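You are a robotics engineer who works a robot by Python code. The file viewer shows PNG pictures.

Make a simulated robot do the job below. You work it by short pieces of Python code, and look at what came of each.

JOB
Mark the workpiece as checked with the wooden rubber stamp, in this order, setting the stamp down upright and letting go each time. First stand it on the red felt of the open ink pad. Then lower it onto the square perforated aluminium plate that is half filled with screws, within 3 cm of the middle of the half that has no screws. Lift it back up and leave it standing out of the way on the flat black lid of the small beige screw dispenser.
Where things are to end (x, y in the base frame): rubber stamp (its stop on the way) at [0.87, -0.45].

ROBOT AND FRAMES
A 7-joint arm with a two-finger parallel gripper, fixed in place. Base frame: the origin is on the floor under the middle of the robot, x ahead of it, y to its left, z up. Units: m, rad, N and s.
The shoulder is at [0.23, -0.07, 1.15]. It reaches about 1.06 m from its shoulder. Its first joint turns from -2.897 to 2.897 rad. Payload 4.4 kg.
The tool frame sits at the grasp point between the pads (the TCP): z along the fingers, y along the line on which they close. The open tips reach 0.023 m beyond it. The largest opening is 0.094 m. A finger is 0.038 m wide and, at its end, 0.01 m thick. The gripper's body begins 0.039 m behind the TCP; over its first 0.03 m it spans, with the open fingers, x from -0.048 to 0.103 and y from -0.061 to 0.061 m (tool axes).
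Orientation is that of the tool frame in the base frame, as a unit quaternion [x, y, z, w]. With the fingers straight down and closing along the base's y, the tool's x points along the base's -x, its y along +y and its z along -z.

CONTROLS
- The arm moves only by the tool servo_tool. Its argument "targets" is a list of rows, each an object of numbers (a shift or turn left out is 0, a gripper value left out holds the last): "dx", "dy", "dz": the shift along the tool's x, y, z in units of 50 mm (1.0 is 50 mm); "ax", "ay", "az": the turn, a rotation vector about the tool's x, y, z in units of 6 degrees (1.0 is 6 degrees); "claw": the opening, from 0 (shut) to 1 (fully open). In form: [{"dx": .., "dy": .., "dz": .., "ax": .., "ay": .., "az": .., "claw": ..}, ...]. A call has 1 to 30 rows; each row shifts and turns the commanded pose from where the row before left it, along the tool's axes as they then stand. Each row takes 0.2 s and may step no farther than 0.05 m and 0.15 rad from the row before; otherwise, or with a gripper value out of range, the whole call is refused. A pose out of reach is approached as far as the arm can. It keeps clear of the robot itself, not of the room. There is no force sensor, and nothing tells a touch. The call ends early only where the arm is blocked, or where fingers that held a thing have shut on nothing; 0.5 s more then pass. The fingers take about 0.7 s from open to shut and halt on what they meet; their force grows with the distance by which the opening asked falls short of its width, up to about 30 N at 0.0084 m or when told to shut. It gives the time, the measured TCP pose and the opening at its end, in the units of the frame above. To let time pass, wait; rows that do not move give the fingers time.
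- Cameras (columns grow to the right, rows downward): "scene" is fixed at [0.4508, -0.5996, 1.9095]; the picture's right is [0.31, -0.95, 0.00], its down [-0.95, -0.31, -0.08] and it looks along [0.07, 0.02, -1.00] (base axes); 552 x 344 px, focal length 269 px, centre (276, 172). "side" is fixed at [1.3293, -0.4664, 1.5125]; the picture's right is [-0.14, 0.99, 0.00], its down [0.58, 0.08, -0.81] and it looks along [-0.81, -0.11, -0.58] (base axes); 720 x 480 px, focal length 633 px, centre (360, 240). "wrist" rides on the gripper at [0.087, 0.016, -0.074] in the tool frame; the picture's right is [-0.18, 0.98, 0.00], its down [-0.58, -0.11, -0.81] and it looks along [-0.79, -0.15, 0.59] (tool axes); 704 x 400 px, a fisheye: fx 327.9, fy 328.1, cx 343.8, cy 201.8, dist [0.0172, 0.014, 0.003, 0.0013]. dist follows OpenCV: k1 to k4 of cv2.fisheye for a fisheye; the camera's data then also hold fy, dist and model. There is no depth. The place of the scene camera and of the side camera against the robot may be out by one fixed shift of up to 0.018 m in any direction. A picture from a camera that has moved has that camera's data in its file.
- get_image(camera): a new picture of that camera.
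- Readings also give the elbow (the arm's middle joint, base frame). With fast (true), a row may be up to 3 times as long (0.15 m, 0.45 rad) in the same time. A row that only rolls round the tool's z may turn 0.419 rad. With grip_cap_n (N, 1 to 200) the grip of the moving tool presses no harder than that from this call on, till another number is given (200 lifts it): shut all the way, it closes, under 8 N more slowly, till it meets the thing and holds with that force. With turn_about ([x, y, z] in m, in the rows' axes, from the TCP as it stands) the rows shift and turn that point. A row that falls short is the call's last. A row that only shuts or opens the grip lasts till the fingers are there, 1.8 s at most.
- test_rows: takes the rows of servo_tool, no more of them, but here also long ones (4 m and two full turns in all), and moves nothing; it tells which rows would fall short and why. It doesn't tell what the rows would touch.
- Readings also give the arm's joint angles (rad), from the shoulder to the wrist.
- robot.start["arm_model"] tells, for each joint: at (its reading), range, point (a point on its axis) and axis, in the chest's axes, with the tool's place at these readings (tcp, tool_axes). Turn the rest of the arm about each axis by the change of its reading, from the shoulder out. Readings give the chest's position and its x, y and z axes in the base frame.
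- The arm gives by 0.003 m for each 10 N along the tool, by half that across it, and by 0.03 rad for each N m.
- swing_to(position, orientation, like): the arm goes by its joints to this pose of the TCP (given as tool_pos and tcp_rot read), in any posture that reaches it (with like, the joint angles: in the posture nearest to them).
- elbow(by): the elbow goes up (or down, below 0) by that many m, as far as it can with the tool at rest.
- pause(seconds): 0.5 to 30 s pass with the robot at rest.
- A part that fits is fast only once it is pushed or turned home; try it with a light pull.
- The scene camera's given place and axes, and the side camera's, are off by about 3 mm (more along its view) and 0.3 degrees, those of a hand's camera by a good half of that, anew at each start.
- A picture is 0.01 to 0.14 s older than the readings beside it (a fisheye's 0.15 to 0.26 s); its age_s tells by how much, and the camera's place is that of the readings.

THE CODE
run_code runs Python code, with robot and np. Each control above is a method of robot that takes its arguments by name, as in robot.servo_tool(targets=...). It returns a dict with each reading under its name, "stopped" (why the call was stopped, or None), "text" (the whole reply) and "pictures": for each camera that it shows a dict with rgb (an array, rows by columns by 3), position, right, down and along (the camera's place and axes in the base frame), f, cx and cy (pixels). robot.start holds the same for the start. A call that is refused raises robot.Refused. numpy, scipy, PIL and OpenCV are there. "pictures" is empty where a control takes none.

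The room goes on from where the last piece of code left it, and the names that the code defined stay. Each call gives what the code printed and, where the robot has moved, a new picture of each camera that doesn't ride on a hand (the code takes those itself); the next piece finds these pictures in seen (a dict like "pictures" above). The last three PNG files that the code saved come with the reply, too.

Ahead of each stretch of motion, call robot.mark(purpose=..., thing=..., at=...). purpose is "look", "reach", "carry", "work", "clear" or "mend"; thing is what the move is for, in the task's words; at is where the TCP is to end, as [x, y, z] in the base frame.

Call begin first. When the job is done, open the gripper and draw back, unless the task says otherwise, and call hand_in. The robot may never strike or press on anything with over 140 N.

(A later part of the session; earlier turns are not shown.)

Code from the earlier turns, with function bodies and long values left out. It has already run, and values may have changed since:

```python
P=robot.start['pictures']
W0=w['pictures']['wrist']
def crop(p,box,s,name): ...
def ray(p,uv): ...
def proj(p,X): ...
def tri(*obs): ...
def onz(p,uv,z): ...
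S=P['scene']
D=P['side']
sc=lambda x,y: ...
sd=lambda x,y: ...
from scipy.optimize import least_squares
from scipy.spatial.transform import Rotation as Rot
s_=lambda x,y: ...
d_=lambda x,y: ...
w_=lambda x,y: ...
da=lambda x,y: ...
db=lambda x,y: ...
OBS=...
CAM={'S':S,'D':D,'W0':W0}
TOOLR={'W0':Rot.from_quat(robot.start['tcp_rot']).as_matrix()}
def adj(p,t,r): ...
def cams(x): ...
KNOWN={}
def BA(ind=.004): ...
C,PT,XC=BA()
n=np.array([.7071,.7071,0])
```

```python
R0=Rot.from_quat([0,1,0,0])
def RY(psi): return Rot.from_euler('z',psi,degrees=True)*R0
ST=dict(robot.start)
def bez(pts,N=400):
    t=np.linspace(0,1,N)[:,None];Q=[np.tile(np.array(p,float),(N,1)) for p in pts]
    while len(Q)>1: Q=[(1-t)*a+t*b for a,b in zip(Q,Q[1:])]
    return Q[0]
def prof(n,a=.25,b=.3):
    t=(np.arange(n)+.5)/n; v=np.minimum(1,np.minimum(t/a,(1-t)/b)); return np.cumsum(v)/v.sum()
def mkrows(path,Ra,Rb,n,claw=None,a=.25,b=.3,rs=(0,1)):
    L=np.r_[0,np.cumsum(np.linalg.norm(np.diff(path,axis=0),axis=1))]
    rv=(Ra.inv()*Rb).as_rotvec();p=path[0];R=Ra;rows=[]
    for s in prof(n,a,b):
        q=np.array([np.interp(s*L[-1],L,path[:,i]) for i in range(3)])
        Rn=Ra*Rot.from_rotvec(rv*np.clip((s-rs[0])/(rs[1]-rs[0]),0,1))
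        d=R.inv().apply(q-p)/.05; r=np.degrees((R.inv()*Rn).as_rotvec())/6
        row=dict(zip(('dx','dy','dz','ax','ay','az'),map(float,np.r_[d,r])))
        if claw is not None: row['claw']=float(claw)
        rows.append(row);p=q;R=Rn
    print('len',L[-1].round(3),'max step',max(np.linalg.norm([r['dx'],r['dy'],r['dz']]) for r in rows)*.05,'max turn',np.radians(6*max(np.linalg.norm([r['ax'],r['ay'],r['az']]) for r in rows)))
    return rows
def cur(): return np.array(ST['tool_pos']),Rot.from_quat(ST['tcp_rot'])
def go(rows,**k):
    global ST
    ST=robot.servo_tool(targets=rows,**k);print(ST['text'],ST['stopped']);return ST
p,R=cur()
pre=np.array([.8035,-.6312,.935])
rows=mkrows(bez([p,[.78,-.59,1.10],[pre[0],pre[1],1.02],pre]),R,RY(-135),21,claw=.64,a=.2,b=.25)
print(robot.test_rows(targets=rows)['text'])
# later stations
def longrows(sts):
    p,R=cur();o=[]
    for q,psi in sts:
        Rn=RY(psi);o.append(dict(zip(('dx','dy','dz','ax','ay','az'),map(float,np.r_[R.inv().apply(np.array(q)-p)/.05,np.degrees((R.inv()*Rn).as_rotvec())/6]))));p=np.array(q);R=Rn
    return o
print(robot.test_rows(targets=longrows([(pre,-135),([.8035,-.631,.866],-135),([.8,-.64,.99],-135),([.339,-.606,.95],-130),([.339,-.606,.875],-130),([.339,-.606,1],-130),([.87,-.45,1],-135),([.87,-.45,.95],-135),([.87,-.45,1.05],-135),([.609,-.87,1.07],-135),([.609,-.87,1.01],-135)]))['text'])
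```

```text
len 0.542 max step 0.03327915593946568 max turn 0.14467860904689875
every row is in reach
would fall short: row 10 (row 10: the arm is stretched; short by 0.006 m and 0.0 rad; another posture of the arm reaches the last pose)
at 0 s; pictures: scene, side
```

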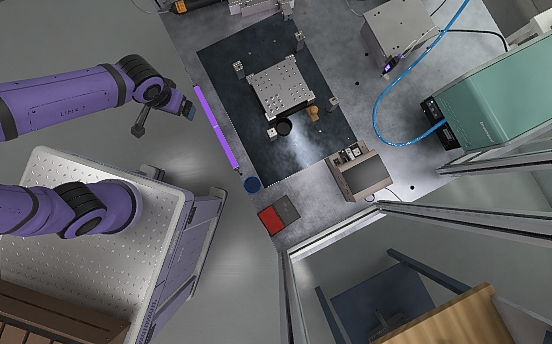

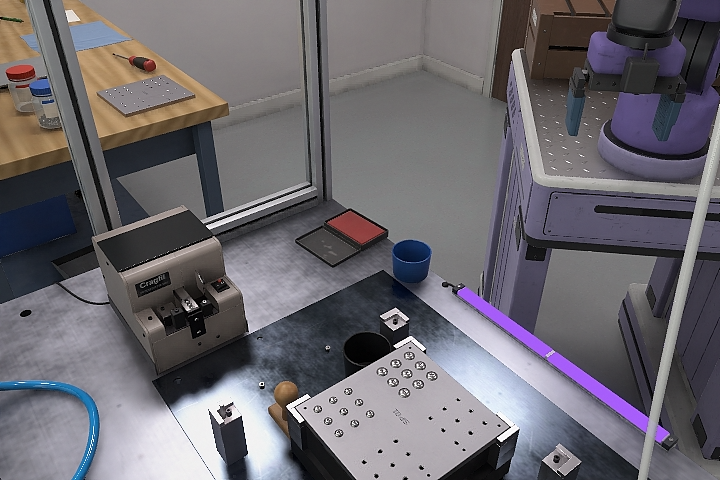

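```python
for xy in ([.595,-.855],[.589,-.848]):
  print(robot.test_rows(targets=longrows([(pre,-135),([.8035,-.631,.866],-135),([.8,-.64,.99],-135),([.339,-.606,.95],-130),([.339,-.606,.875],-130),([.339,-.606,1],-130),([.87,-.45,1],-135),([.87,-.45,.95],-135),([.87,-.45,1.05],-135),(xy+[1.06],-135),(xy+[1.01],-135),(xy+[1.09],-135)]))['text'])
robot.mark(purpose='reach',thing='wooden rubber stamp',at=[.8035,-.6312,.867])
go(rows)
W1=robot.get_image(camera='wrist')['pictures']['wrist'];TOOLR['W1']=cur()[1].as_matrix()
crop(W1,(0,0,704,400),2,'c.png')
```

```text
every row is in reach
every row is in reach
t: 5.3
tool_pos: [0.8005, -0.6304, 0.9348]
tcp_rot: [0.923, 0.384, -0.001, 0.001]
gripper_width: 0.0599
joint angles: [0.565, 1.154, -0.449, 1.075, 0.487, 1.007, 1.323]
elbow: [0.5934, -0.3203, 1.3022]
joints allow a turn about the tool's z of: [1.92, -5.061]
chest position: [0.2316, -0.0017, 1.1502]
chest axes: [[1.0, 0.0, -0.0015], [0.0, 1.0, 0.0011], [0.0015, -0.0011, 1.0]] None
at 5 s; pictures: scene, side, c.png
```

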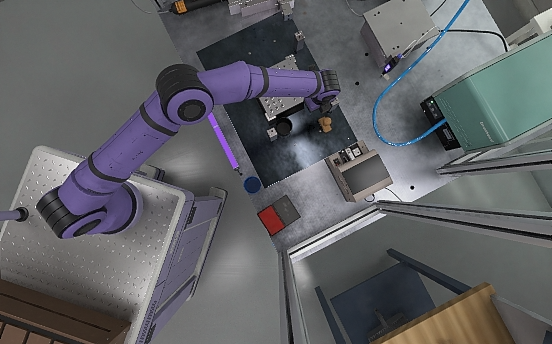

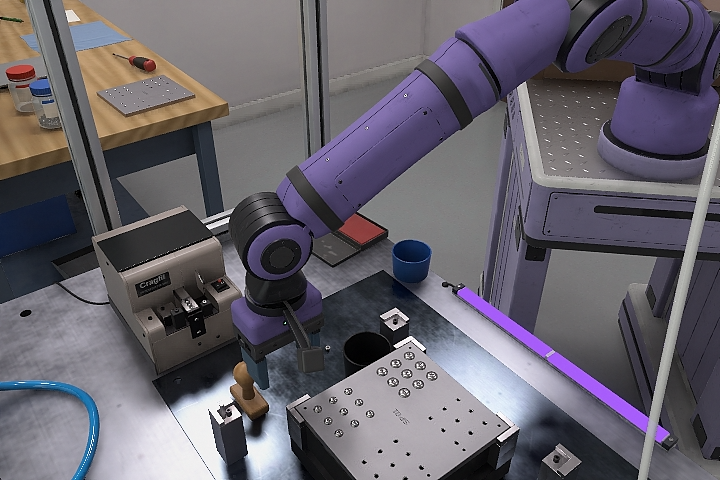

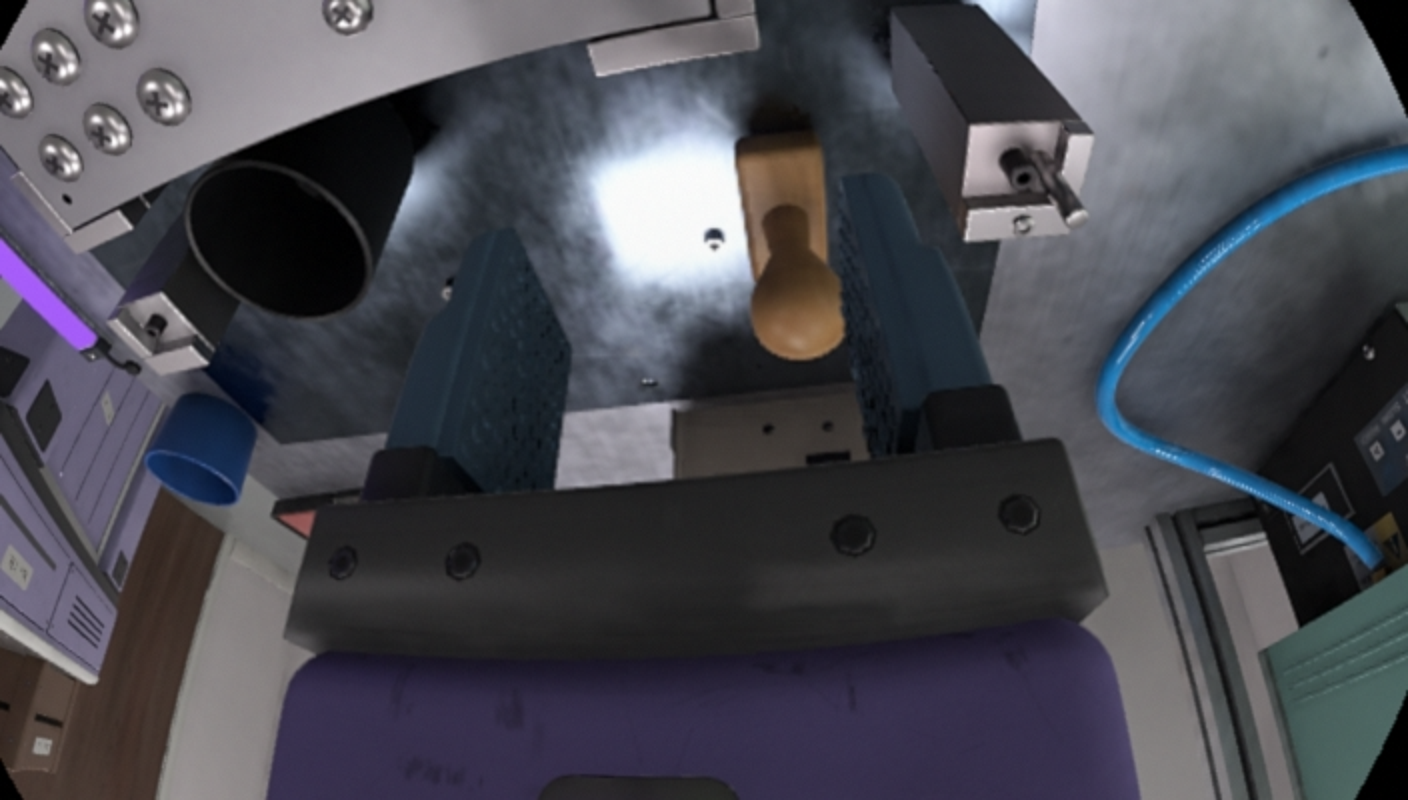

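```python
S1=robot.get_image(camera='scene')['pictures']['scene'];D1=robot.get_image(camera='side')['pictures']['side']
W1=robot.get_image(camera='wrist')['pictures']['wrist']
crop(S1,(295,90,350,140),18,'a.png');crop(D1,(195,325,335,435),9,'b.png');crop(W1,(280,0,560,210),5,'c.png')
```

```text
at 5 s; pictures: a.png, b.png, c.png
```

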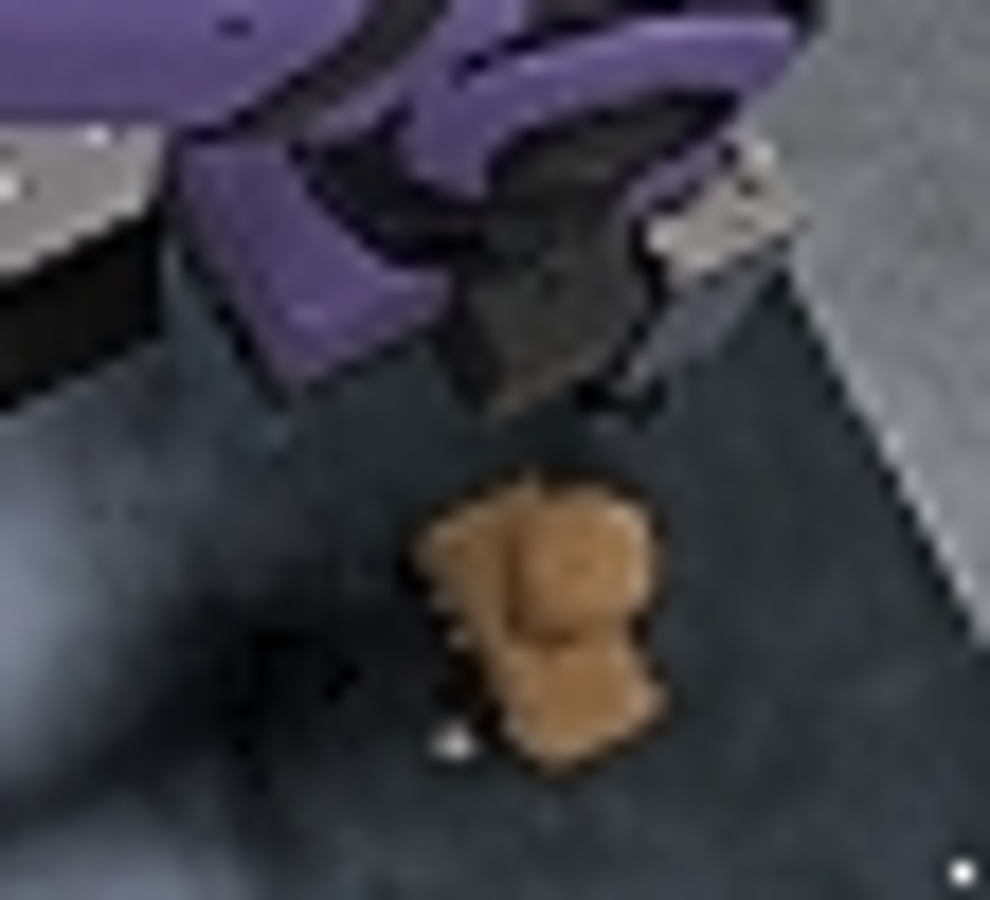

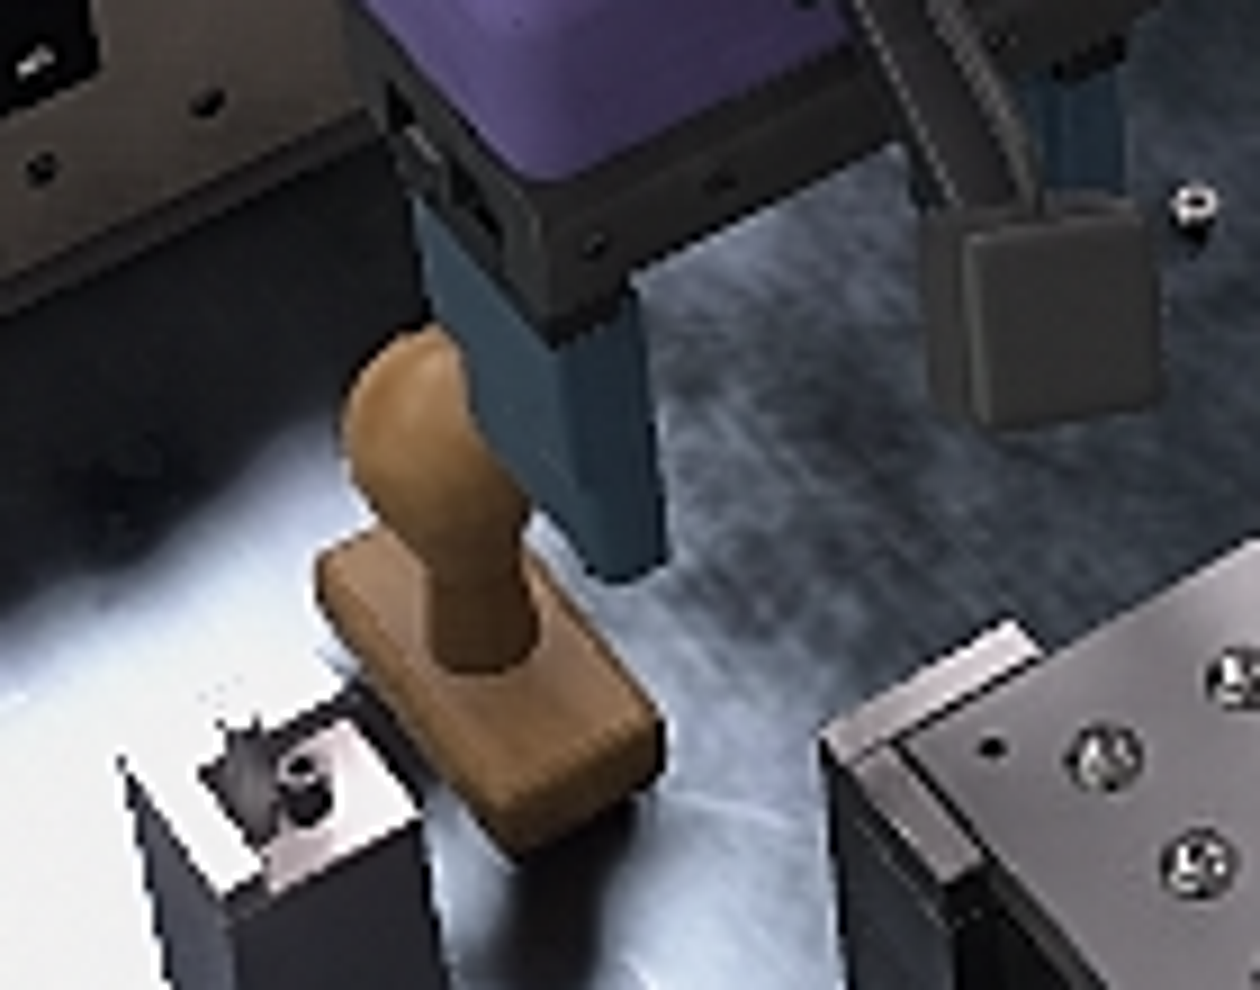

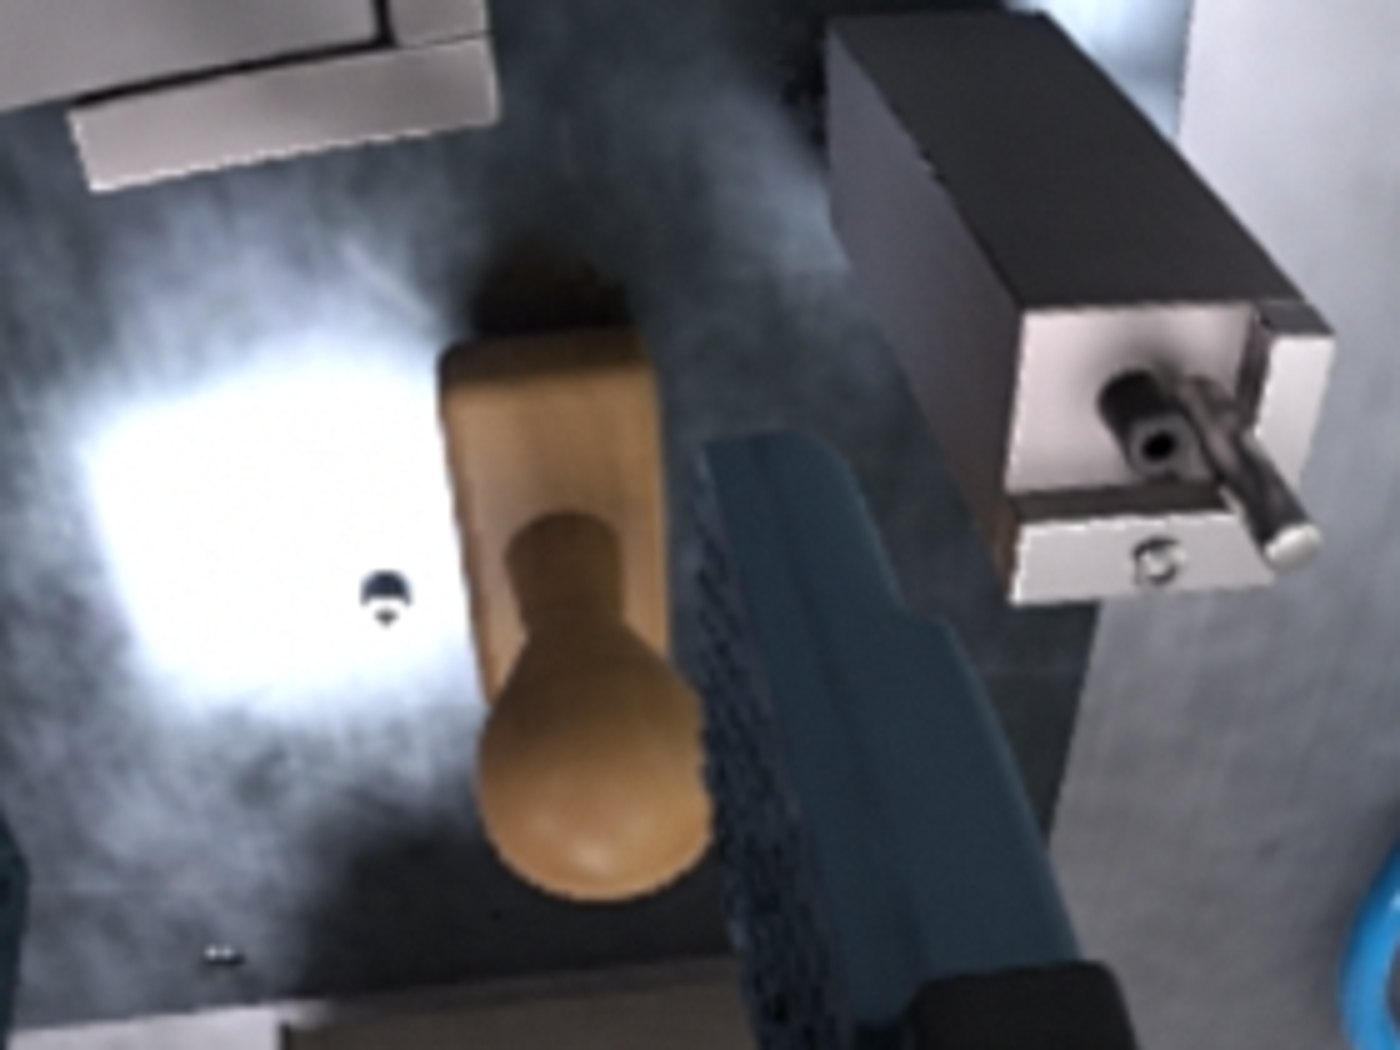

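```python
CAM['W1']=W1
w1=lambda x,y:(280+x/5-.5,y/5-.5); w2=lambda x,y:(x/2-.5,y/2-.5); d1=lambda x,y:(195+x/9,325+y/9); s1=lambda x,y:(295+x/18,90+y/18)
OBS['knob2']=dict(S=s1(580,560),D=d1(440,428),W1=w1(598,784))
OBS['nut2']['W1']=w1(386,615)
OBS['brk']['W1']=w1(497,121);OBS['brk']['D']=d1(820,740)
OBS['brk2']['W1']=w1(92,192);OBS['brk2']['D']=d1(1011,620)
OBS['scr1']['W1']=w2(60,158);OBS['c1']['W1']=w2(67,199);OBS['post1']['W1']=w2(153,330)
OBS['scrC']=dict(D=d_(728,367),W1=w2(163,97),S=s_(313,378))
OBS['scrD']=dict(D=d_(782,334),W1=w2(107,129))
OBS['post2']=dict(D=d1(300,770),W1=w1(1158,443))
OBS['post2c']=dict(D=d1(421,812),W1=w1(1023,313))
OBS['mat']['W1']=w2(279,444)
OBS['dh1']=dict(D=d1(207,102),W1=w2(768,429));OBS['dh2']=dict(D=d1(42,168),W1=w2(828,427))
C,PT,XC=BA()
for uv in [w1(443,388),w1(655,368),w1(487,700),w1(668,660)]: print(onz(C['W1'],uv,.816))
for uv in [d1(316,560),d1(495,805),d1(665,715)]: print(onz(C['D'],uv,.816))
```

```text
13.046630132104504 [-0.002   0.0064 -0.016   0.0008  0.0043 -0.0029  0.0031  0.0002  0.0011
 -0.0011 -0.0024  0.001   0.0015  0.0014 -0.0017  0.0008 -0.0015 -0.0003
  0.0015 -0.0021 -0.0004]
knob [ 0.7994 -0.6275  0.8698] [0.0011 0.001  0.0023] {'S': 0.3, 'D': 0.0, 'W0': 0.2}
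scr1 [ 0.7368 -0.4755  0.8933] [0.0008 0.0007 0.002 ] {'S': 0.3, 'D': 0.5, 'W0': 0.2, 'W1': 0.2}
scr3 [ 0.7676 -0.4452  0.8933] [0.001  0.0007 0.0022] {'S': 0.4, 'D': 0.0, 'W0': 0.1}
post1 [ 0.6658 -0.5     0.8874] [0.0007 0.0005 0.002 ] {'S': 0.7, 'D': 0.2, 'W0': 0.5, 'W1': 0.2}
nut1 [ 0.6588 -0.6001  0.8134] [0.0009 0.0009 0.0024] {'S': 0.3, 'D': 0.1, 'W0': 0.1}
nut2 [ 0.7419 -0.6799  0.8135] [0.001  0.0011 0.0024] {'S': 0.4, 'D': 0.2, 'W0': 0.2, 'W1': 0.1}
h11 [ 0.8016 -0.4116  0.8934] [0.0011 0.0008 0.0022] {'S': 0.1, 'D': 0.0, 'W0': 0.0}
h12 [ 0.8168 -0.396   0.8934] [0.0011 0.0009 0.0022] {'S': 0.1, 'D': 0.1, 'W0': 0.2}
h13 [ 0.8323 -0.3807  0.8929] [0.0012 0.0009 0.0022] {'S': 0.2, 'D': 0.1, 'W0': 0.2}
h21 [ 0.8173 -0.4278  0.8925] [0.0011 0.0008 0.0022] {'S': 0.1, 'D': 0.1, 'W0': 0.1}
h22 [ 0.8328 -0.4124  0.8929] [0.0011 0.0009 0.0022] {'S': 0.1, 'D': 0.2, 'W0': 0.2}
h23 [ 0.8486 -0.397   0.8931] [0.0012 0.0009 0.0022] {'S': 0.2, 'D': 0.2, 'W0': 0.2}
h31 [ 0.8333 -0.444   0.8927] [0.0011 0.0008 0.0022] {'S': 0.1, 'D': 0.2, 'W0': 0.3}
h32 [ 0.8487 -0.4286  0.8928] [0.0012 0.0009 0.0022] {'S': 0.4, 'D': 0.2, 'W0': 0.4}
h33 [ 0.8643 -0.4129  0.8926] [0.0013 0.0009 0.0023] {'S': 0.8, 'D': 0.1, 'W0': 0.2}
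c1 [ 0.7217 -0.4759  0.893 ] [0.0008 0.0006 0.002 ] {'D': 0.1, 'W0': 0.2, 'W1': 0.1}
c2 [ 0.8338 -0.3642  0.8931] [0.0012 0.001  0.0022] {'D': 0.0, 'W0': 0.0}
scrB [ 0.8379 -0.5785  0.8922] [0.0017 0.001  0.0027] {'S': 0.0, 'D': 0.0}
brk [ 0.8382 -0.6179  0.8897] [0.0012 0.001  0.0025] {'S': 0.2, 'D': 0.7, 'W1': 0.1}
brk2 [ 0.8164 -0.5953  0.8917] [0.0013 0.0008 0.0026] {'S': 0.5, 'D': 0.0, 'W1': 0.0}
lid1 [ 0.586  -0.7816  0.9523] [0.0021 0.0018 0.0027] {'S': 0.7, 'D': 0.2}
lid2 [ 0.6875 -0.8853  0.952 ] [0.002  0.0022 0.0027] {'S': 0.1, 'D': 0.0}
lid3 [ 0.6264 -0.9478  0.9515] [0.0022 0.0025 0.0028] {'S': 0.2, 'D': 0.1}
lid4 [ 0.5233 -0.8441  0.9513] [0.0023 0.002  0.0028] {'S': 0.2, 'D': 0.1}
f1 [ 0.3457 -0.5444  0.817 ] [0.0031 0.0013 0.0034] {'S': 0.1, 'D': 0.0}
f2 [ 0.3932 -0.5841  0.8168] [0.0029 0.0013 0.0033] {'S': 0.1, 'D': 0.0}
f3 [ 0.3328 -0.6595  0.816 ] [0.0032 0.0016 0.0035] {'S': 0.1, 'D': 0.0}
f4 [ 0.2844 -0.6208  0.8171] [0.0034 0.0016 0.0036] {'S': 0.0, 'D': 0.0}
mat [ 0.4531 -0.5375  0.8077] [0.0026 0.0008 0.0027] {'S': 0.3, 'D': 0.1, 'W1': 0.1}
knob2 [ 0.7704 -0.691   0.8665] [0.0017 0.0017 0.0028] {'S': 0.6, 'D': 0.5, 'W1': 0.2}
scrC [ 0.7694 -0.5081  0.8936] [0.0011 0.0007 0.0021] {'D': 0.1, 'W1': 0.0, 'S': 0.2}
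scrD [ 0.7538 -0.4923  0.894 ] [0.0012 0.0008 0.0021] {'D': 0.1, 'W1': 0.0}
post2 [ 0.8534 -0.6841  0.8907] [0.0012 0.0013 0.0022] {'D': 0.0, 'W1': 0.0}
post2c [ 0.852  -0.6687  0.8829] [0.0012 0.0012 0.0023] {'D': 0.1, 'W1': 0.0}
dh1 [ 0.6716 -0.7645  0.8275] [0.0026 0.0022 0.0031] {'D': 0.1, 'W1': 0.1}
dh2 [ 0.6935 -0.7849  0.8308] [0.0021 0.0022 0.0029] {'D': 0.2, 'W1': 0.1}
[ 0.7814 -0.6608  0.816 ]
[ 0.8014 -0.6821  0.816 ]
[ 0.7385 -0.7026  0.816 ]
[ 0.7624 -0.7206  0.816 ]
[ 0.7555 -0.7213  0.816 ]
[ 0.7976 -0.6808  0.816 ]
[ 0.7778 -0.66    0.816 ]
at 5 s; pictures: none, as the robot has not moved
```

```python
p,R=cur();g=np.array([.7712,-.690,.873])
robot.mark(purpose='reach',thing='wooden rubber stamp',at=g.tolist())
go(mkrows(bez([p,[g[0],g[1],.935],[g[0],g[1],.93],g]),R,RY(-135),8))
def wpic(name='c.png'):
    W=robot.get_image(camera='wrist')['pictures']['wrist'];crop(W,(180,0,520,260),4,name);return W
W2=wpic();TOOLR['W2']=cur()[1].as_matrix()
D2=robot.get_image(camera='side')['pictures']['side'];crop(D2,(180,305,320,435),8,'b.png')
```

```text
len 0.114 max step 0.019565189226870394 max turn 0.0007203518763515886
t: 7.3
tool_pos: [0.7713, -0.6896, 0.8732]
tcp_rot: [0.923, 0.384, -0.001, 0.0]
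gripper_width: 0.0599
joint angles: [0.677, 1.299, -0.431, 0.913, 0.492, 1.014, 1.278]
elbow: [0.577, -0.3726, 1.2391]
joints allow a turn about the tool's z of: [1.92, -4.887]
chest position: [0.2316, -0.0019, 1.1502]
chest axes: [[1.0, -0.0001, -0.0015], [0.0001, 1.0, 0.0013], [0.0015, -0.0013, 1.0]] None
at 7 s; pictures: scene, side, c.png, b.png
```

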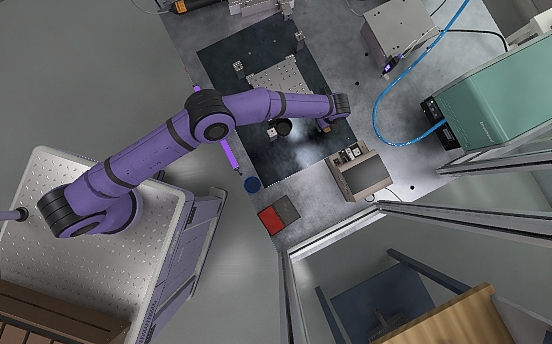

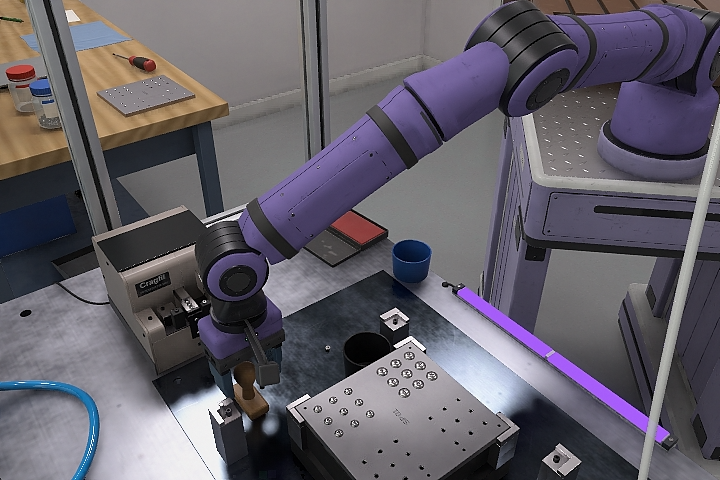

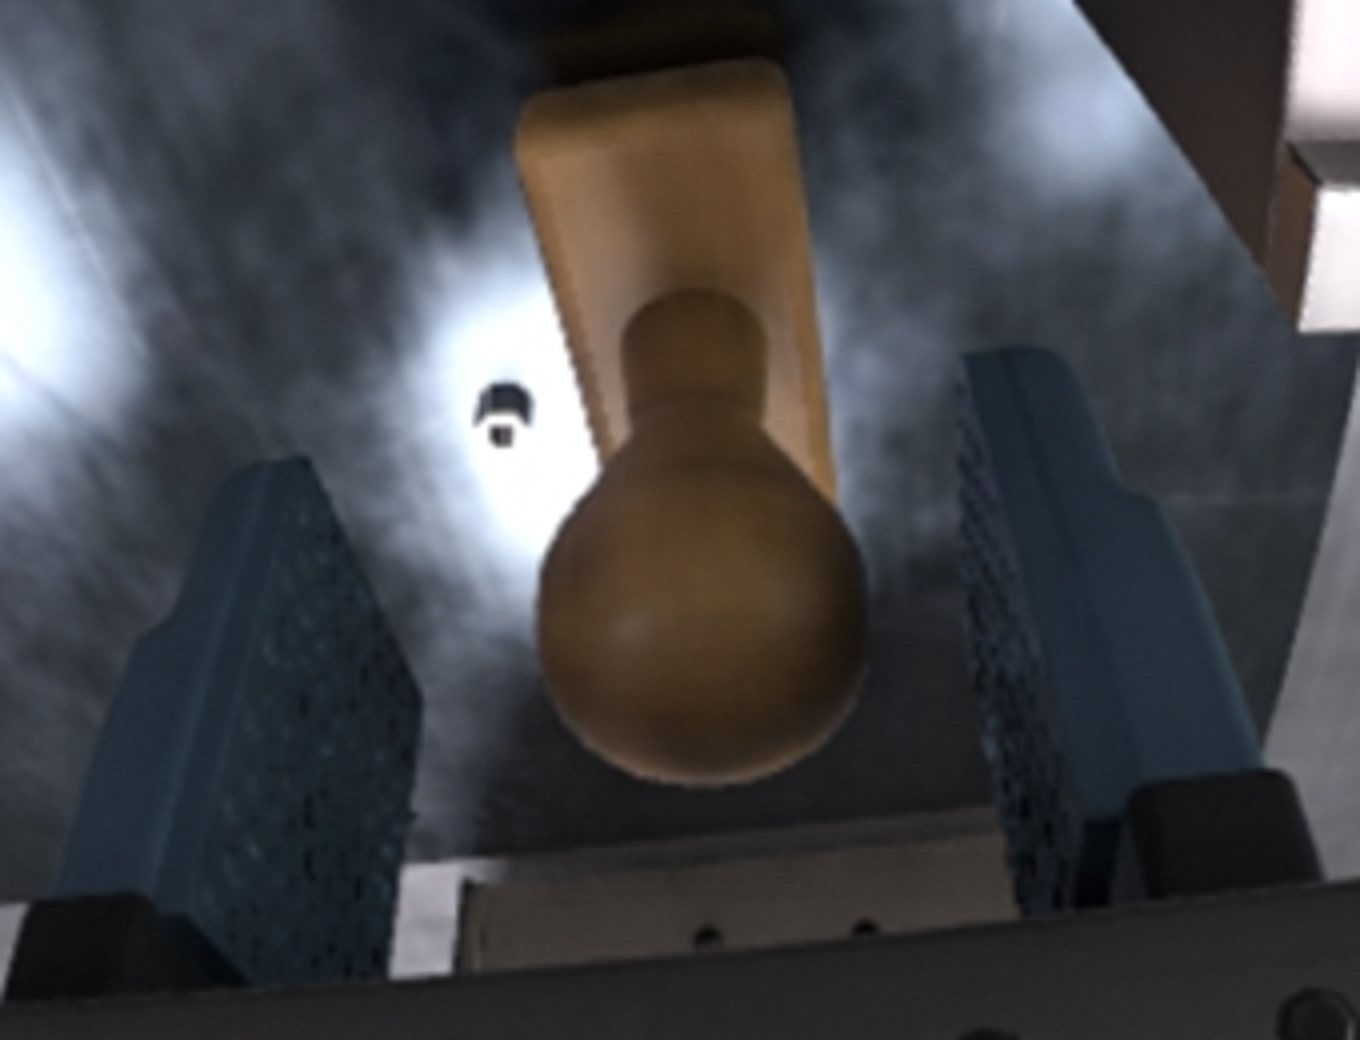

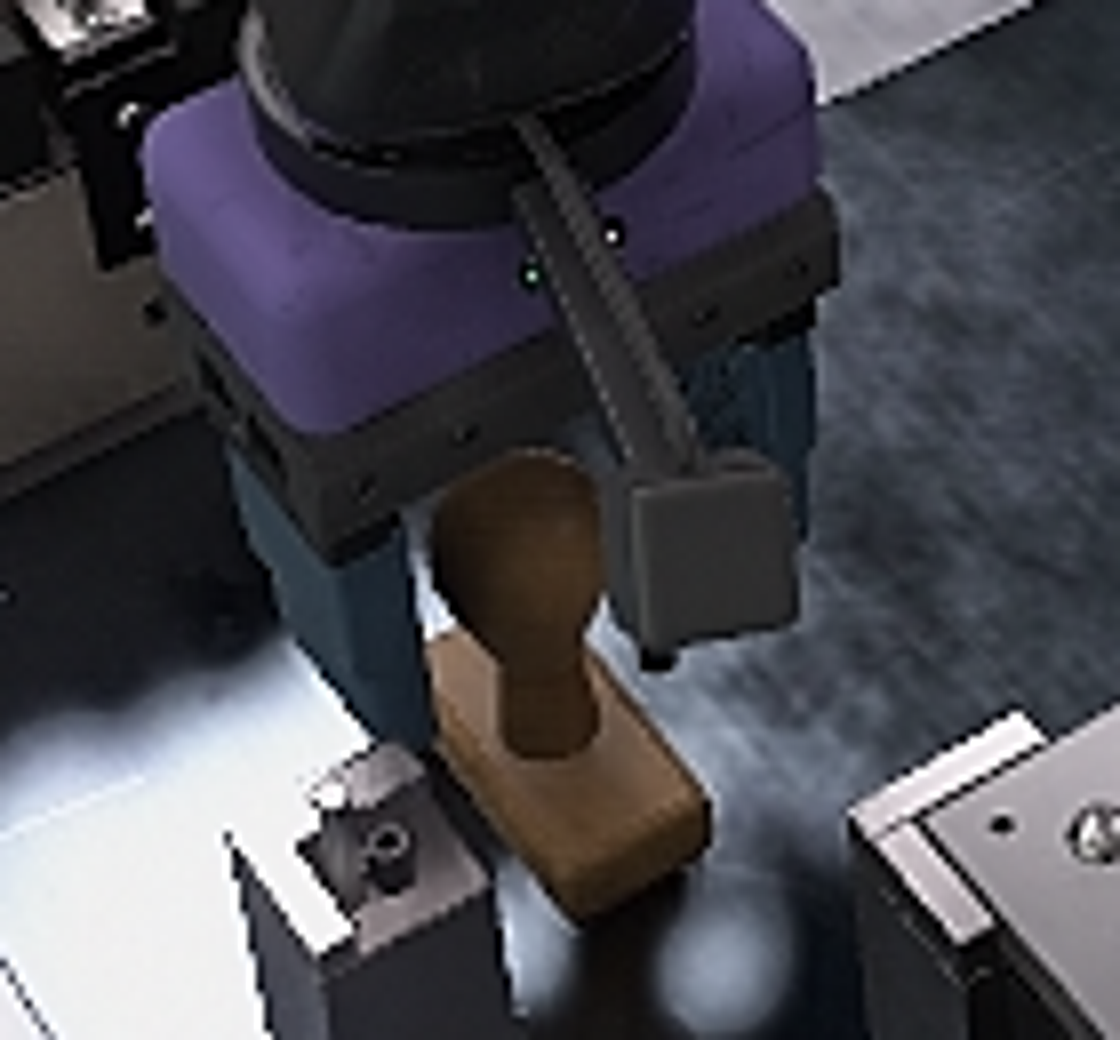

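```python
CAM['W2']=W2
w3=lambda x,y:(180+x/4-.5,y/4-.5); d2=lambda x,y:(180+x/8,305+y/8)
OBS['knob2']['W2']=w3(702,621);OBS['knob2']['D']=d2(521,539)
OBS['nut2']['W2']=w3(502,434)
OBS['dh1']['W2']=w3(709,938);OBS['dh2']['W2']=w3(865,931)
import io,contextlib
with contextlib.redirect_stdout(io.StringIO()) as f: C,PT,XC=BA()
print('\n'.join(l for l in f.getvalue().split('\n') if not l.startswith('h')))
p,R=cur();print(R.inv().apply(PT['knob2']-p))
for uv in (w3(306,457),w3(963,354),w3(424,695),w3(702,621)):
    o,d=ray(C['W2'],uv);o=R.inv().apply(o-p);d=R.inv().apply(d);print(o+d*(.023-o[2])/d[2])
```

```text
55.03797876283204 [-0.0026  0.0053 -0.0064 -0.0006  0.0042 -0.0041  0.0022  0.0032  0.0076
  0.0002 -0.0025  0.0023  0.0114 -0.0069  0.0051  0.0002 -0.0021 -0.0002
 -0.0002  0.008  -0.0055]
knob [ 0.7988 -0.6283  0.8651] [0.0014 0.0013 0.0025] {'S': 0.3, 'D': 0.3, 'W0': 0.9}
scr1 [ 0.7345 -0.4742  0.8911] [0.0011 0.0008 0.0021] {'S': 0.5, 'D': 1.0, 'W0': 0.4, 'W1': 0.2}
scr3 [ 0.7651 -0.4437  0.8908] [0.0013 0.0008 0.0023] {'S': 0.3, 'D': 0.2, 'W0': 0.2}
post1 [ 0.664  -0.4998  0.8851] [0.0009 0.0006 0.0021] {'S': 1.0, 'D': 0.4, 'W0': 1.0, 'W1': 0.2}
nut1 [ 0.6577 -0.6008  0.8088] [0.0012 0.001  0.0026] {'S': 0.7, 'D': 0.1, 'W0': 0.2}
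nut2 [ 0.7418 -0.6814  0.8069] [0.0013 0.0012 0.0028] {'S': 0.5, 'D': 0.7, 'W0': 0.3, 'W1': 1.9, 'W2': 1.2}
c1 [ 0.7197 -0.475   0.8909] [0.0011 0.0007 0.0021] {'D': 0.3, 'W0': 0.5, 'W1': 0.1}
c2 [ 0.8305 -0.3614  0.8906] [0.0017 0.0012 0.0023] {'D': 0.3, 'W0': 0.5}
scrB [ 0.8372 -0.5787  0.8887] [0.0018 0.0012 0.0029] {'S': 0.2, 'D': 0.1}
brk [ 0.8376 -0.6184  0.8858] [0.0013 0.0012 0.0027] {'S': 0.2, 'D': 0.5, 'W1': 0.1}
brk2 [ 0.8151 -0.5954  0.8878] [0.0015 0.001  0.0028] {'S': 0.6, 'D': 0.5, 'W1': 0.1}
lid1 [ 0.5847 -0.7862  0.9473] [0.0024 0.0019 0.0029] {'S': 0.5, 'D': 0.2}
lid2 [ 0.6882 -0.8904  0.9469] [0.0024 0.0024 0.003 ] {'S': 0.1, 'D': 0.0}
lid3 [ 0.6268 -0.9542  0.9452] [0.0027 0.0028 0.0033] {'S': 0.2, 'D': 0.1}
lid4 [ 0.5216 -0.85    0.945 ] [0.0028 0.0023 0.0032] {'S': 0.3, 'D': 0.1}
f1 [ 0.3387 -0.5467  0.8091] [0.0036 0.0017 0.0039] {'S': 0.1, 'D': 0.0}
f2 [ 0.3871 -0.5866  0.809 ] [0.0033 0.0016 0.0038] {'S': 0.1, 'D': 0.0}
f3 [ 0.3261 -0.6636  0.8067] [0.0038 0.0019 0.0041] {'S': 0.1, 'D': 0.0}
f4 [ 0.2767 -0.6247  0.8077] [0.004  0.002  0.0042] {'S': 0.0, 'D': 0.0}
mat [ 0.4485 -0.5384  0.8017] [0.0035 0.0011 0.0033] {'S': 0.6, 'D': 0.3, 'W1': 0.4}
knob2 [ 0.7712 -0.6915  0.86  ] [0.0017 0.0016 0.0025] {'S': 0.3, 'D': 1.5, 'W1': 4.8, 'W2': 0.8}
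scrC [ 0.7683 -0.5074  0.8921] [0.0014 0.0009 0.0023] {'D': 0.4, 'W1': 0.1, 'S': 0.5}
scrD [ 0.7528 -0.4918  0.8928] [0.0014 0.0009 0.0022] {'D': 0.0, 'W1': 0.0}
post2 [ 0.8537 -0.686   0.8868] [0.0013 0.0017 0.0023] {'D': 0.3, 'W1': 0.1}
post2c [ 0.8522 -0.6704  0.8788] [0.0013 0.0016 0.0023] {'D': 0.2, 'W1': 0.1}
dh1 [ 0.6669 -0.7708  0.8159] [0.0037 0.0031 0.0037] {'D': 0.8, 'W1': 2.0, 'W2': 0.7}
dh2 [ 0.6907 -0.7901  0.8205] [0.0025 0.0026 0.0036] {'D': 0.5, 'W1': 2.2, 'W2': 1.7}

[-0.00140055  0.00124551  0.01318013]
[ 0.01808675 -0.03298128  0.023     ]
[0.0185747  0.02782614 0.023     ]
[-0.01650864 -0.03223181  0.023     ]
[-1.07575584e-02  3.17898331e-05  2.30000000e-02]
at 7 s; pictures: none, as the robot has not moved
```

```python
TP={'W0':np.array(robot.start['tool_pos']),'W2':cur()[0]}
def BA2(ps=.0012,rs=.003,show=None):
    names=list(OBS);Ws=[k for k in CAM if k[0]=='W'];m=21+6*len(Ws)+1
    X0=np.array([tri(*[(CAM[c],uv) for c,uv in OBS[n].items()])[0] for n in names])
    sig=np.array([.008]*3+[.003]*3+[.004]*3+[.003]*3+[.004]*3+[.0015]*3+[.0025]*3+([ps]*3+[rs]*3)*len(Ws)+[.002])
    def cams2(x):
        C=cams(x)
        for i,k in enumerate(Ws): C[k]=adj(C[k],x[21+6*i:24+6*i],x[24+6*i:27+6*i])
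        return C
    def res(x):
        C=cams2(x);C0=cams(x);r=list(x[:m]/sig);hw=.0175+x[m-1]
        for k,X,uv in [('W2',[hw,-.03,.023],w3(306,457)),('W2',[hw,.03,.023],w3(963,354)),('W2',[-hw,-.03,.023],w3(424,695)),('W0',[hw,-.047,.023],w_(650,432)),('W0',[-hw,-.047,.023],w_(858,775)),('W0',[hw,.047,.023],w2(932,170))]:
            r+=list((proj(C0[k],TP[k]+TOOLR[k]@np.array(X))-uv)/1.5)
        for i,n in enumerate(names):
            X=x[m+3*i:m+3+3*i]
            for c,uv in OBS[n].items(): r+=list((proj(C[c],X)-uv)/.5)
        return np.array(r)
    o=least_squares(res,np.r_[np.zeros(m),X0.ravel()],x_scale=.01)
    sd_=np.sqrt(np.diag(np.linalg.inv(o.jac.T@o.jac)))
    C=cams2(o.x);print(o.cost,o.x[:21].round(4),o.x[21:m-1].reshape(-1,6).round(4),sep='\n');PT={}
    for i,n in enumerate(names):
        X=o.x[m+3*i:m+3+3*i];PT[n]=X
        if n[0]!='h' or n=='h32': print(n,X.round(4),sd_[m+3*i:m+3+3*i].round(4),{c:round(float(np.linalg.norm(proj(C[c],X)-uv)),1) for c,uv in OBS[n].items()})
    return C,PT,o.x[:m]
np.set_printoptions(suppress=True,linewidth=160)
C,PT,XC=BA2()
p,R=cur();print(R.inv().apply(PT['knob2']-p-XC[33:36]))
```

```text
28.563010578996188
[ 0.0003  0.0055 -0.0129 -0.0005  0.0027 -0.002   0.0031  0.0023  0.0016  0.0006 -0.0019  0.0002  0.0005 -0.0012 -0.0009 -0.0005  0.0003  0.0002  0.0001
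 -0.0002  0.0003]
[[-0.0008 -0.0004  0.0008 -0.0013  0.0009 -0.0019]
 [ 0.001   0.0002 -0.0024 -0.0007 -0.0009  0.001 ]
 [-0.0002  0.0002  0.0019 -0.0003 -0.0004 -0.0002]]
knob [ 0.8007 -0.6304  0.8656] [0.0012 0.0011 0.0016] {'S': 0.2, 'D': 0.0, 'W0': 0.1}
scr1 [ 0.7378 -0.4772  0.8894] [0.0011 0.001  0.0012] {'S': 0.3, 'D': 0.4, 'W0': 0.2, 'W1': 0.1}
scr3 [ 0.7689 -0.4464  0.8896] [0.0012 0.001  0.0014] {'S': 0.3, 'D': 0.0, 'W0': 0.1}
post1 [ 0.6664 -0.5018  0.8832] [0.0011 0.0009 0.0013] {'S': 0.6, 'D': 0.2, 'W0': 0.4, 'W1': 0.2}
nut1 [ 0.659  -0.6029  0.8084] [0.0013 0.0012 0.0017] {'S': 0.3, 'D': 0.2, 'W0': 0.2}
nut2 [ 0.7423 -0.6835  0.8085] [0.0012 0.0011 0.0017] {'S': 0.2, 'D': 0.2, 'W0': 0.2, 'W1': 0.6, 'W2': 0.5}
h32 [ 0.8505 -0.4297  0.8892] [0.0013 0.0011 0.0015] {'S': 0.3, 'D': 0.2, 'W0': 0.4}
c1 [ 0.7227 -0.4776  0.8891] [0.0011 0.001  0.0012] {'D': 0.2, 'W0': 0.3, 'W1': 0.2}
c2 [ 0.8356 -0.3648  0.8895] [0.0013 0.0011 0.0015] {'D': 0.0, 'W0': 0.0}
scrB [ 0.8396 -0.5808  0.8884] [0.0017 0.0011 0.0022] {'S': 0.0, 'D': 0.0}
brk [ 0.8396 -0.6203  0.8858] [0.001  0.001  0.0018] {'S': 0.3, 'D': 0.5, 'W1': 0.2}
brk2 [ 0.8177 -0.5976  0.8878] [0.0013 0.0009 0.002 ] {'S': 0.5, 'D': 0.2, 'W1': 0.0}
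lid1 [ 0.5863 -0.7856  0.9491] [0.0021 0.0016 0.002 ] {'S': 0.7, 'D': 0.3}
lid2 [ 0.6885 -0.8899  0.949 ] [0.002  0.0018 0.0021] {'S': 0.0, 'D': 0.0}
lid3 [ 0.6271 -0.9529  0.9484] [0.0021 0.0021 0.0022] {'S': 0.2, 'D': 0.1}
lid4 [ 0.5232 -0.8485  0.9479] [0.0023 0.0018 0.0022] {'S': 0.2, 'D': 0.1}
f1 [ 0.3436 -0.5469  0.8113] [0.0029 0.0015 0.0029] {'S': 0.1, 'D': 0.1}
f2 [ 0.3916 -0.5868  0.8114] [0.0028 0.0015 0.0028] {'S': 0.2, 'D': 0.1}
f3 [ 0.3306 -0.6629  0.8104] [0.003  0.0017 0.0029] {'S': 0.0, 'D': 0.0}
f4 [ 0.2818 -0.6239  0.8113] [0.0032 0.0017 0.003 ] {'S': 0.1, 'D': 0.0}
mat [ 0.452  -0.5396  0.8021] [0.0024 0.0012 0.0022] {'S': 0.3, 'D': 0.2, 'W1': 0.2}
knob2 [ 0.7726 -0.6927  0.8635] [0.0013 0.0013 0.0017] {'S': 0.2, 'D': 0.2, 'W1': 0.6, 'W2': 0.4}
scrC [ 0.7706 -0.5099  0.8898] [0.0012 0.001  0.0014] {'D': 0.2, 'W1': 0.1, 'S': 0.2}
scrD [ 0.7548 -0.494   0.8901] [0.0013 0.0011 0.0015] {'D': 0.1, 'W1': 0.0}
post2 [ 0.855  -0.6874  0.8864] [0.001  0.0013 0.0015] {'D': 0.1, 'W1': 0.0}
post2c [ 0.8536 -0.6719  0.8786] [0.001  0.0012 0.0016] {'D': 0.2, 'W1': 0.1}
dh1 [ 0.6715 -0.769   0.8221] [0.0024 0.0019 0.0022] {'D': 0.1, 'W1': 0.3, 'W2': 0.2}
dh2 [ 0.6924 -0.7901  0.8242] [0.002 0.002 0.002] {'D': 0.2, 'W1': 0.5, 'W2': 0.4}
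[-0.00119025  0.00337497  0.01155299]
at 7 s; pictures: none, as the robot has not moved
```

```python
p,R=cur();d=np.array([-.001,.0033,.005])
robot.mark(purpose='reach',thing='wooden rubber stamp',at=(p+R.apply(d)).round(4).tolist())
go([dict(dx=d[0]/.05,dy=d[1]/.05,dz=d[2]/.05,claw=.55),dict(claw=.45),dict(claw=0)],grip_cap_n=25)
W3=wpic();G=cur()
D3=robot.get_image(camera='side')['pictures']['side'];crop(D3,(180,305,320,435),8,'b.png')
```

```text
t: 8.8
tool_pos: [0.773, -0.693, 0.8684]
tcp_rot: [0.925, 0.381, 0.0, -0.003]
gripper_width: 0.0301
joint angles: [0.686, 1.316, -0.429, 0.883, 0.494, 1.028, 1.286]
elbow: [0.5788, -0.3756, 1.2312]
joints allow a turn about the tool's z of: [1.92, -4.712]
chest position: [0.2316, -0.0019, 1.1502]
chest axes: [[1.0, 0.0, -0.0015], [0.0, 1.0, 0.0013], [0.0015, -0.0013, 1.0]] None
at 9 s; pictures: scene, side, c.png, b.png
```

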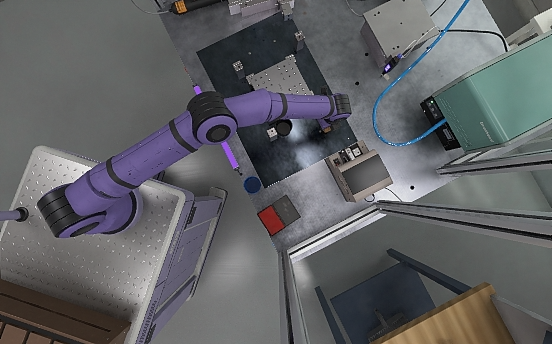

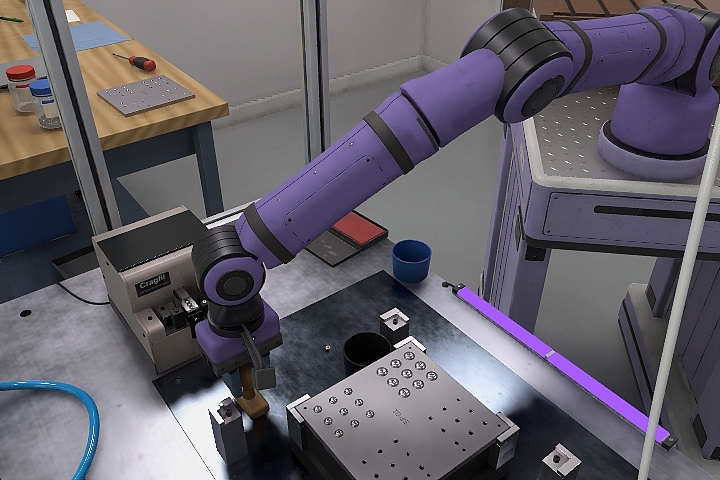

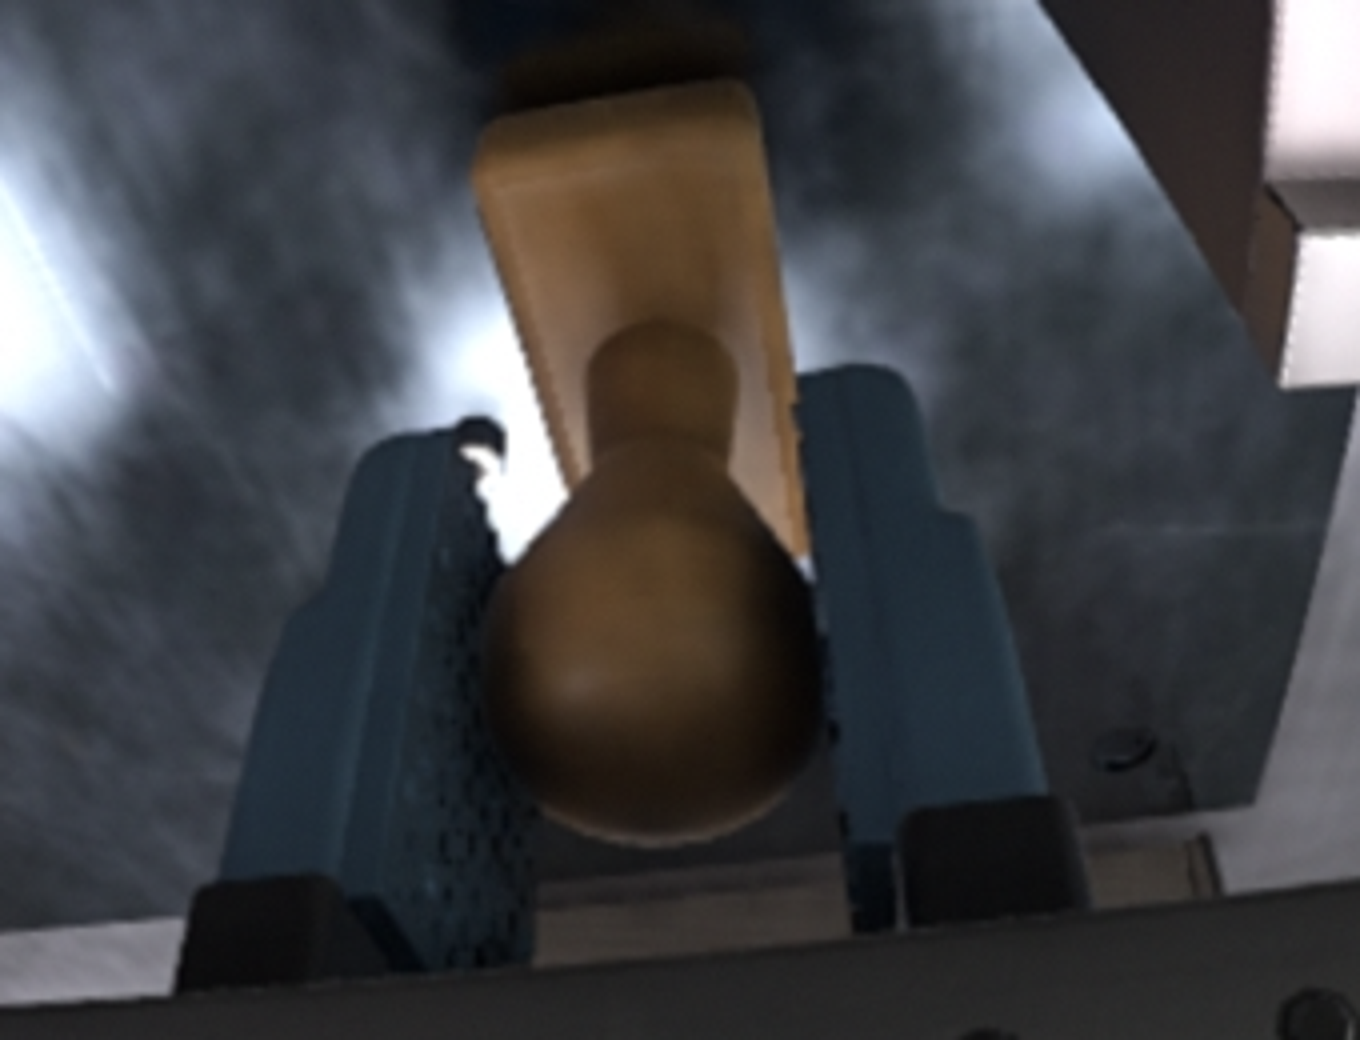

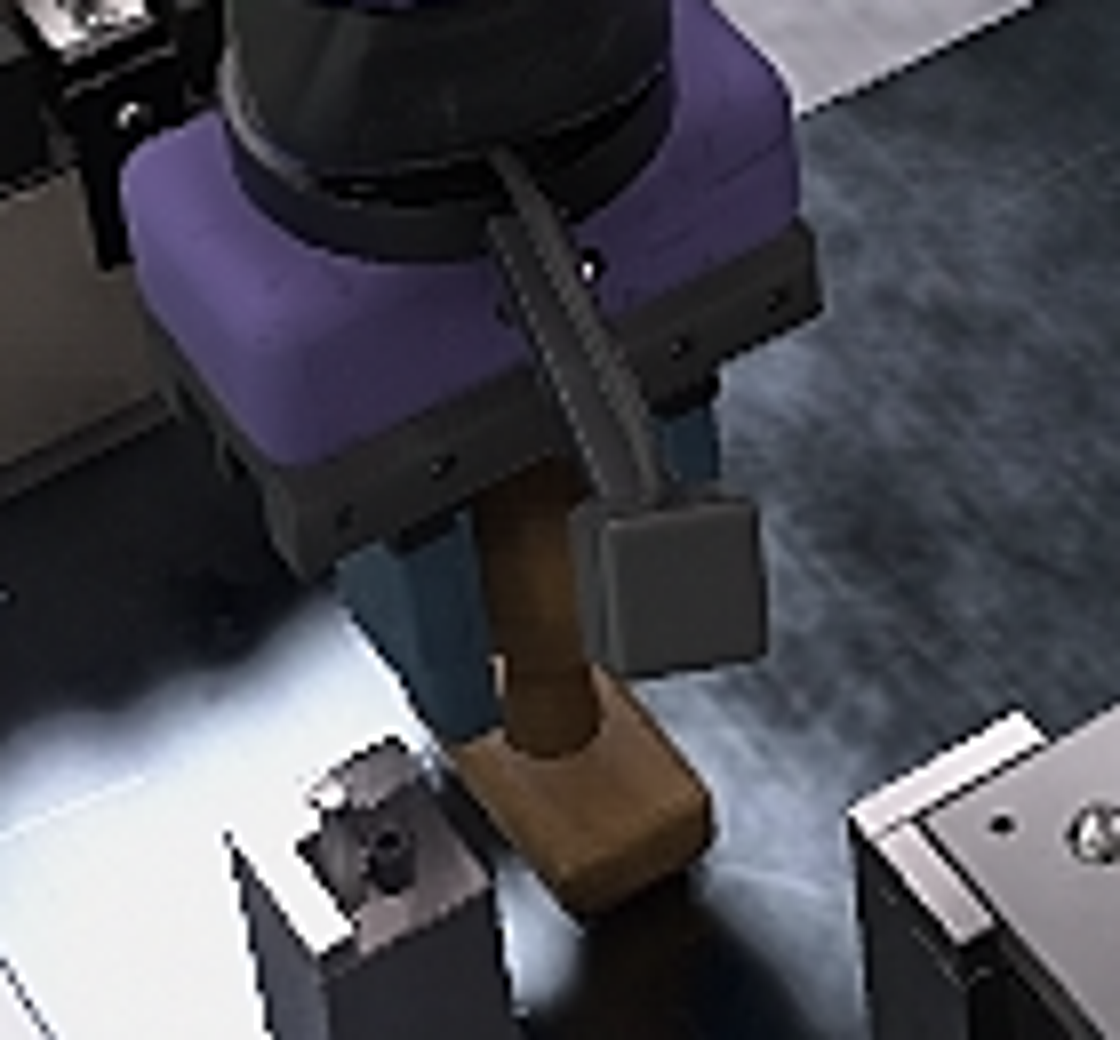

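```python
p,R=cur();f=np.array([.337,-.605,.901])
rows=mkrows(bez([p,p+[0,0,.12],p+[-.03,.02,.14],[f[0],f[1],1.0],[f[0],f[1],.98],f]),R,RY(-128),18)
t=robot.test_rows(targets=rows)['text'];print(t)
if t.startswith('every'):
    robot.mark(purpose='carry',thing='rubber stamp onto the red felt of the ink pad',at=[.337,-.605,.876])
    go(rows)
    W4=wpic();crop(W4,(0,0,704,400),2,'a.png')
    D4=robot.get_image(camera='side')['pictures']['side'];crop(D4,(280,150,440,280),8,'b.png')
```

```text
len 0.561 max step 0.0428562958765944 max turn 0.009645297794331644
every row is in reach
t: 12.8
tool_pos: [0.3378, -0.606, 0.8993]
tcp_rot: [0.898, 0.439, 0.0, 0.002]
gripper_width: 0.0301
joint angles: [1.154, 0.808, -0.278, 1.997, 0.532, 0.401, 0.389]
elbow: [0.3668, -0.4097, 1.4416]
joints allow a turn about the tool's z of: [3.142, -4.887]
chest position: [0.2308, -0.0014, 1.148]
chest axes: [[1.0, -0.0001, -0.001], [0.0001, 1.0, 0.0013], [0.001, -0.0013, 1.0]] None
at 13 s; pictures: scene, side, c.png, a.png, b.png
```

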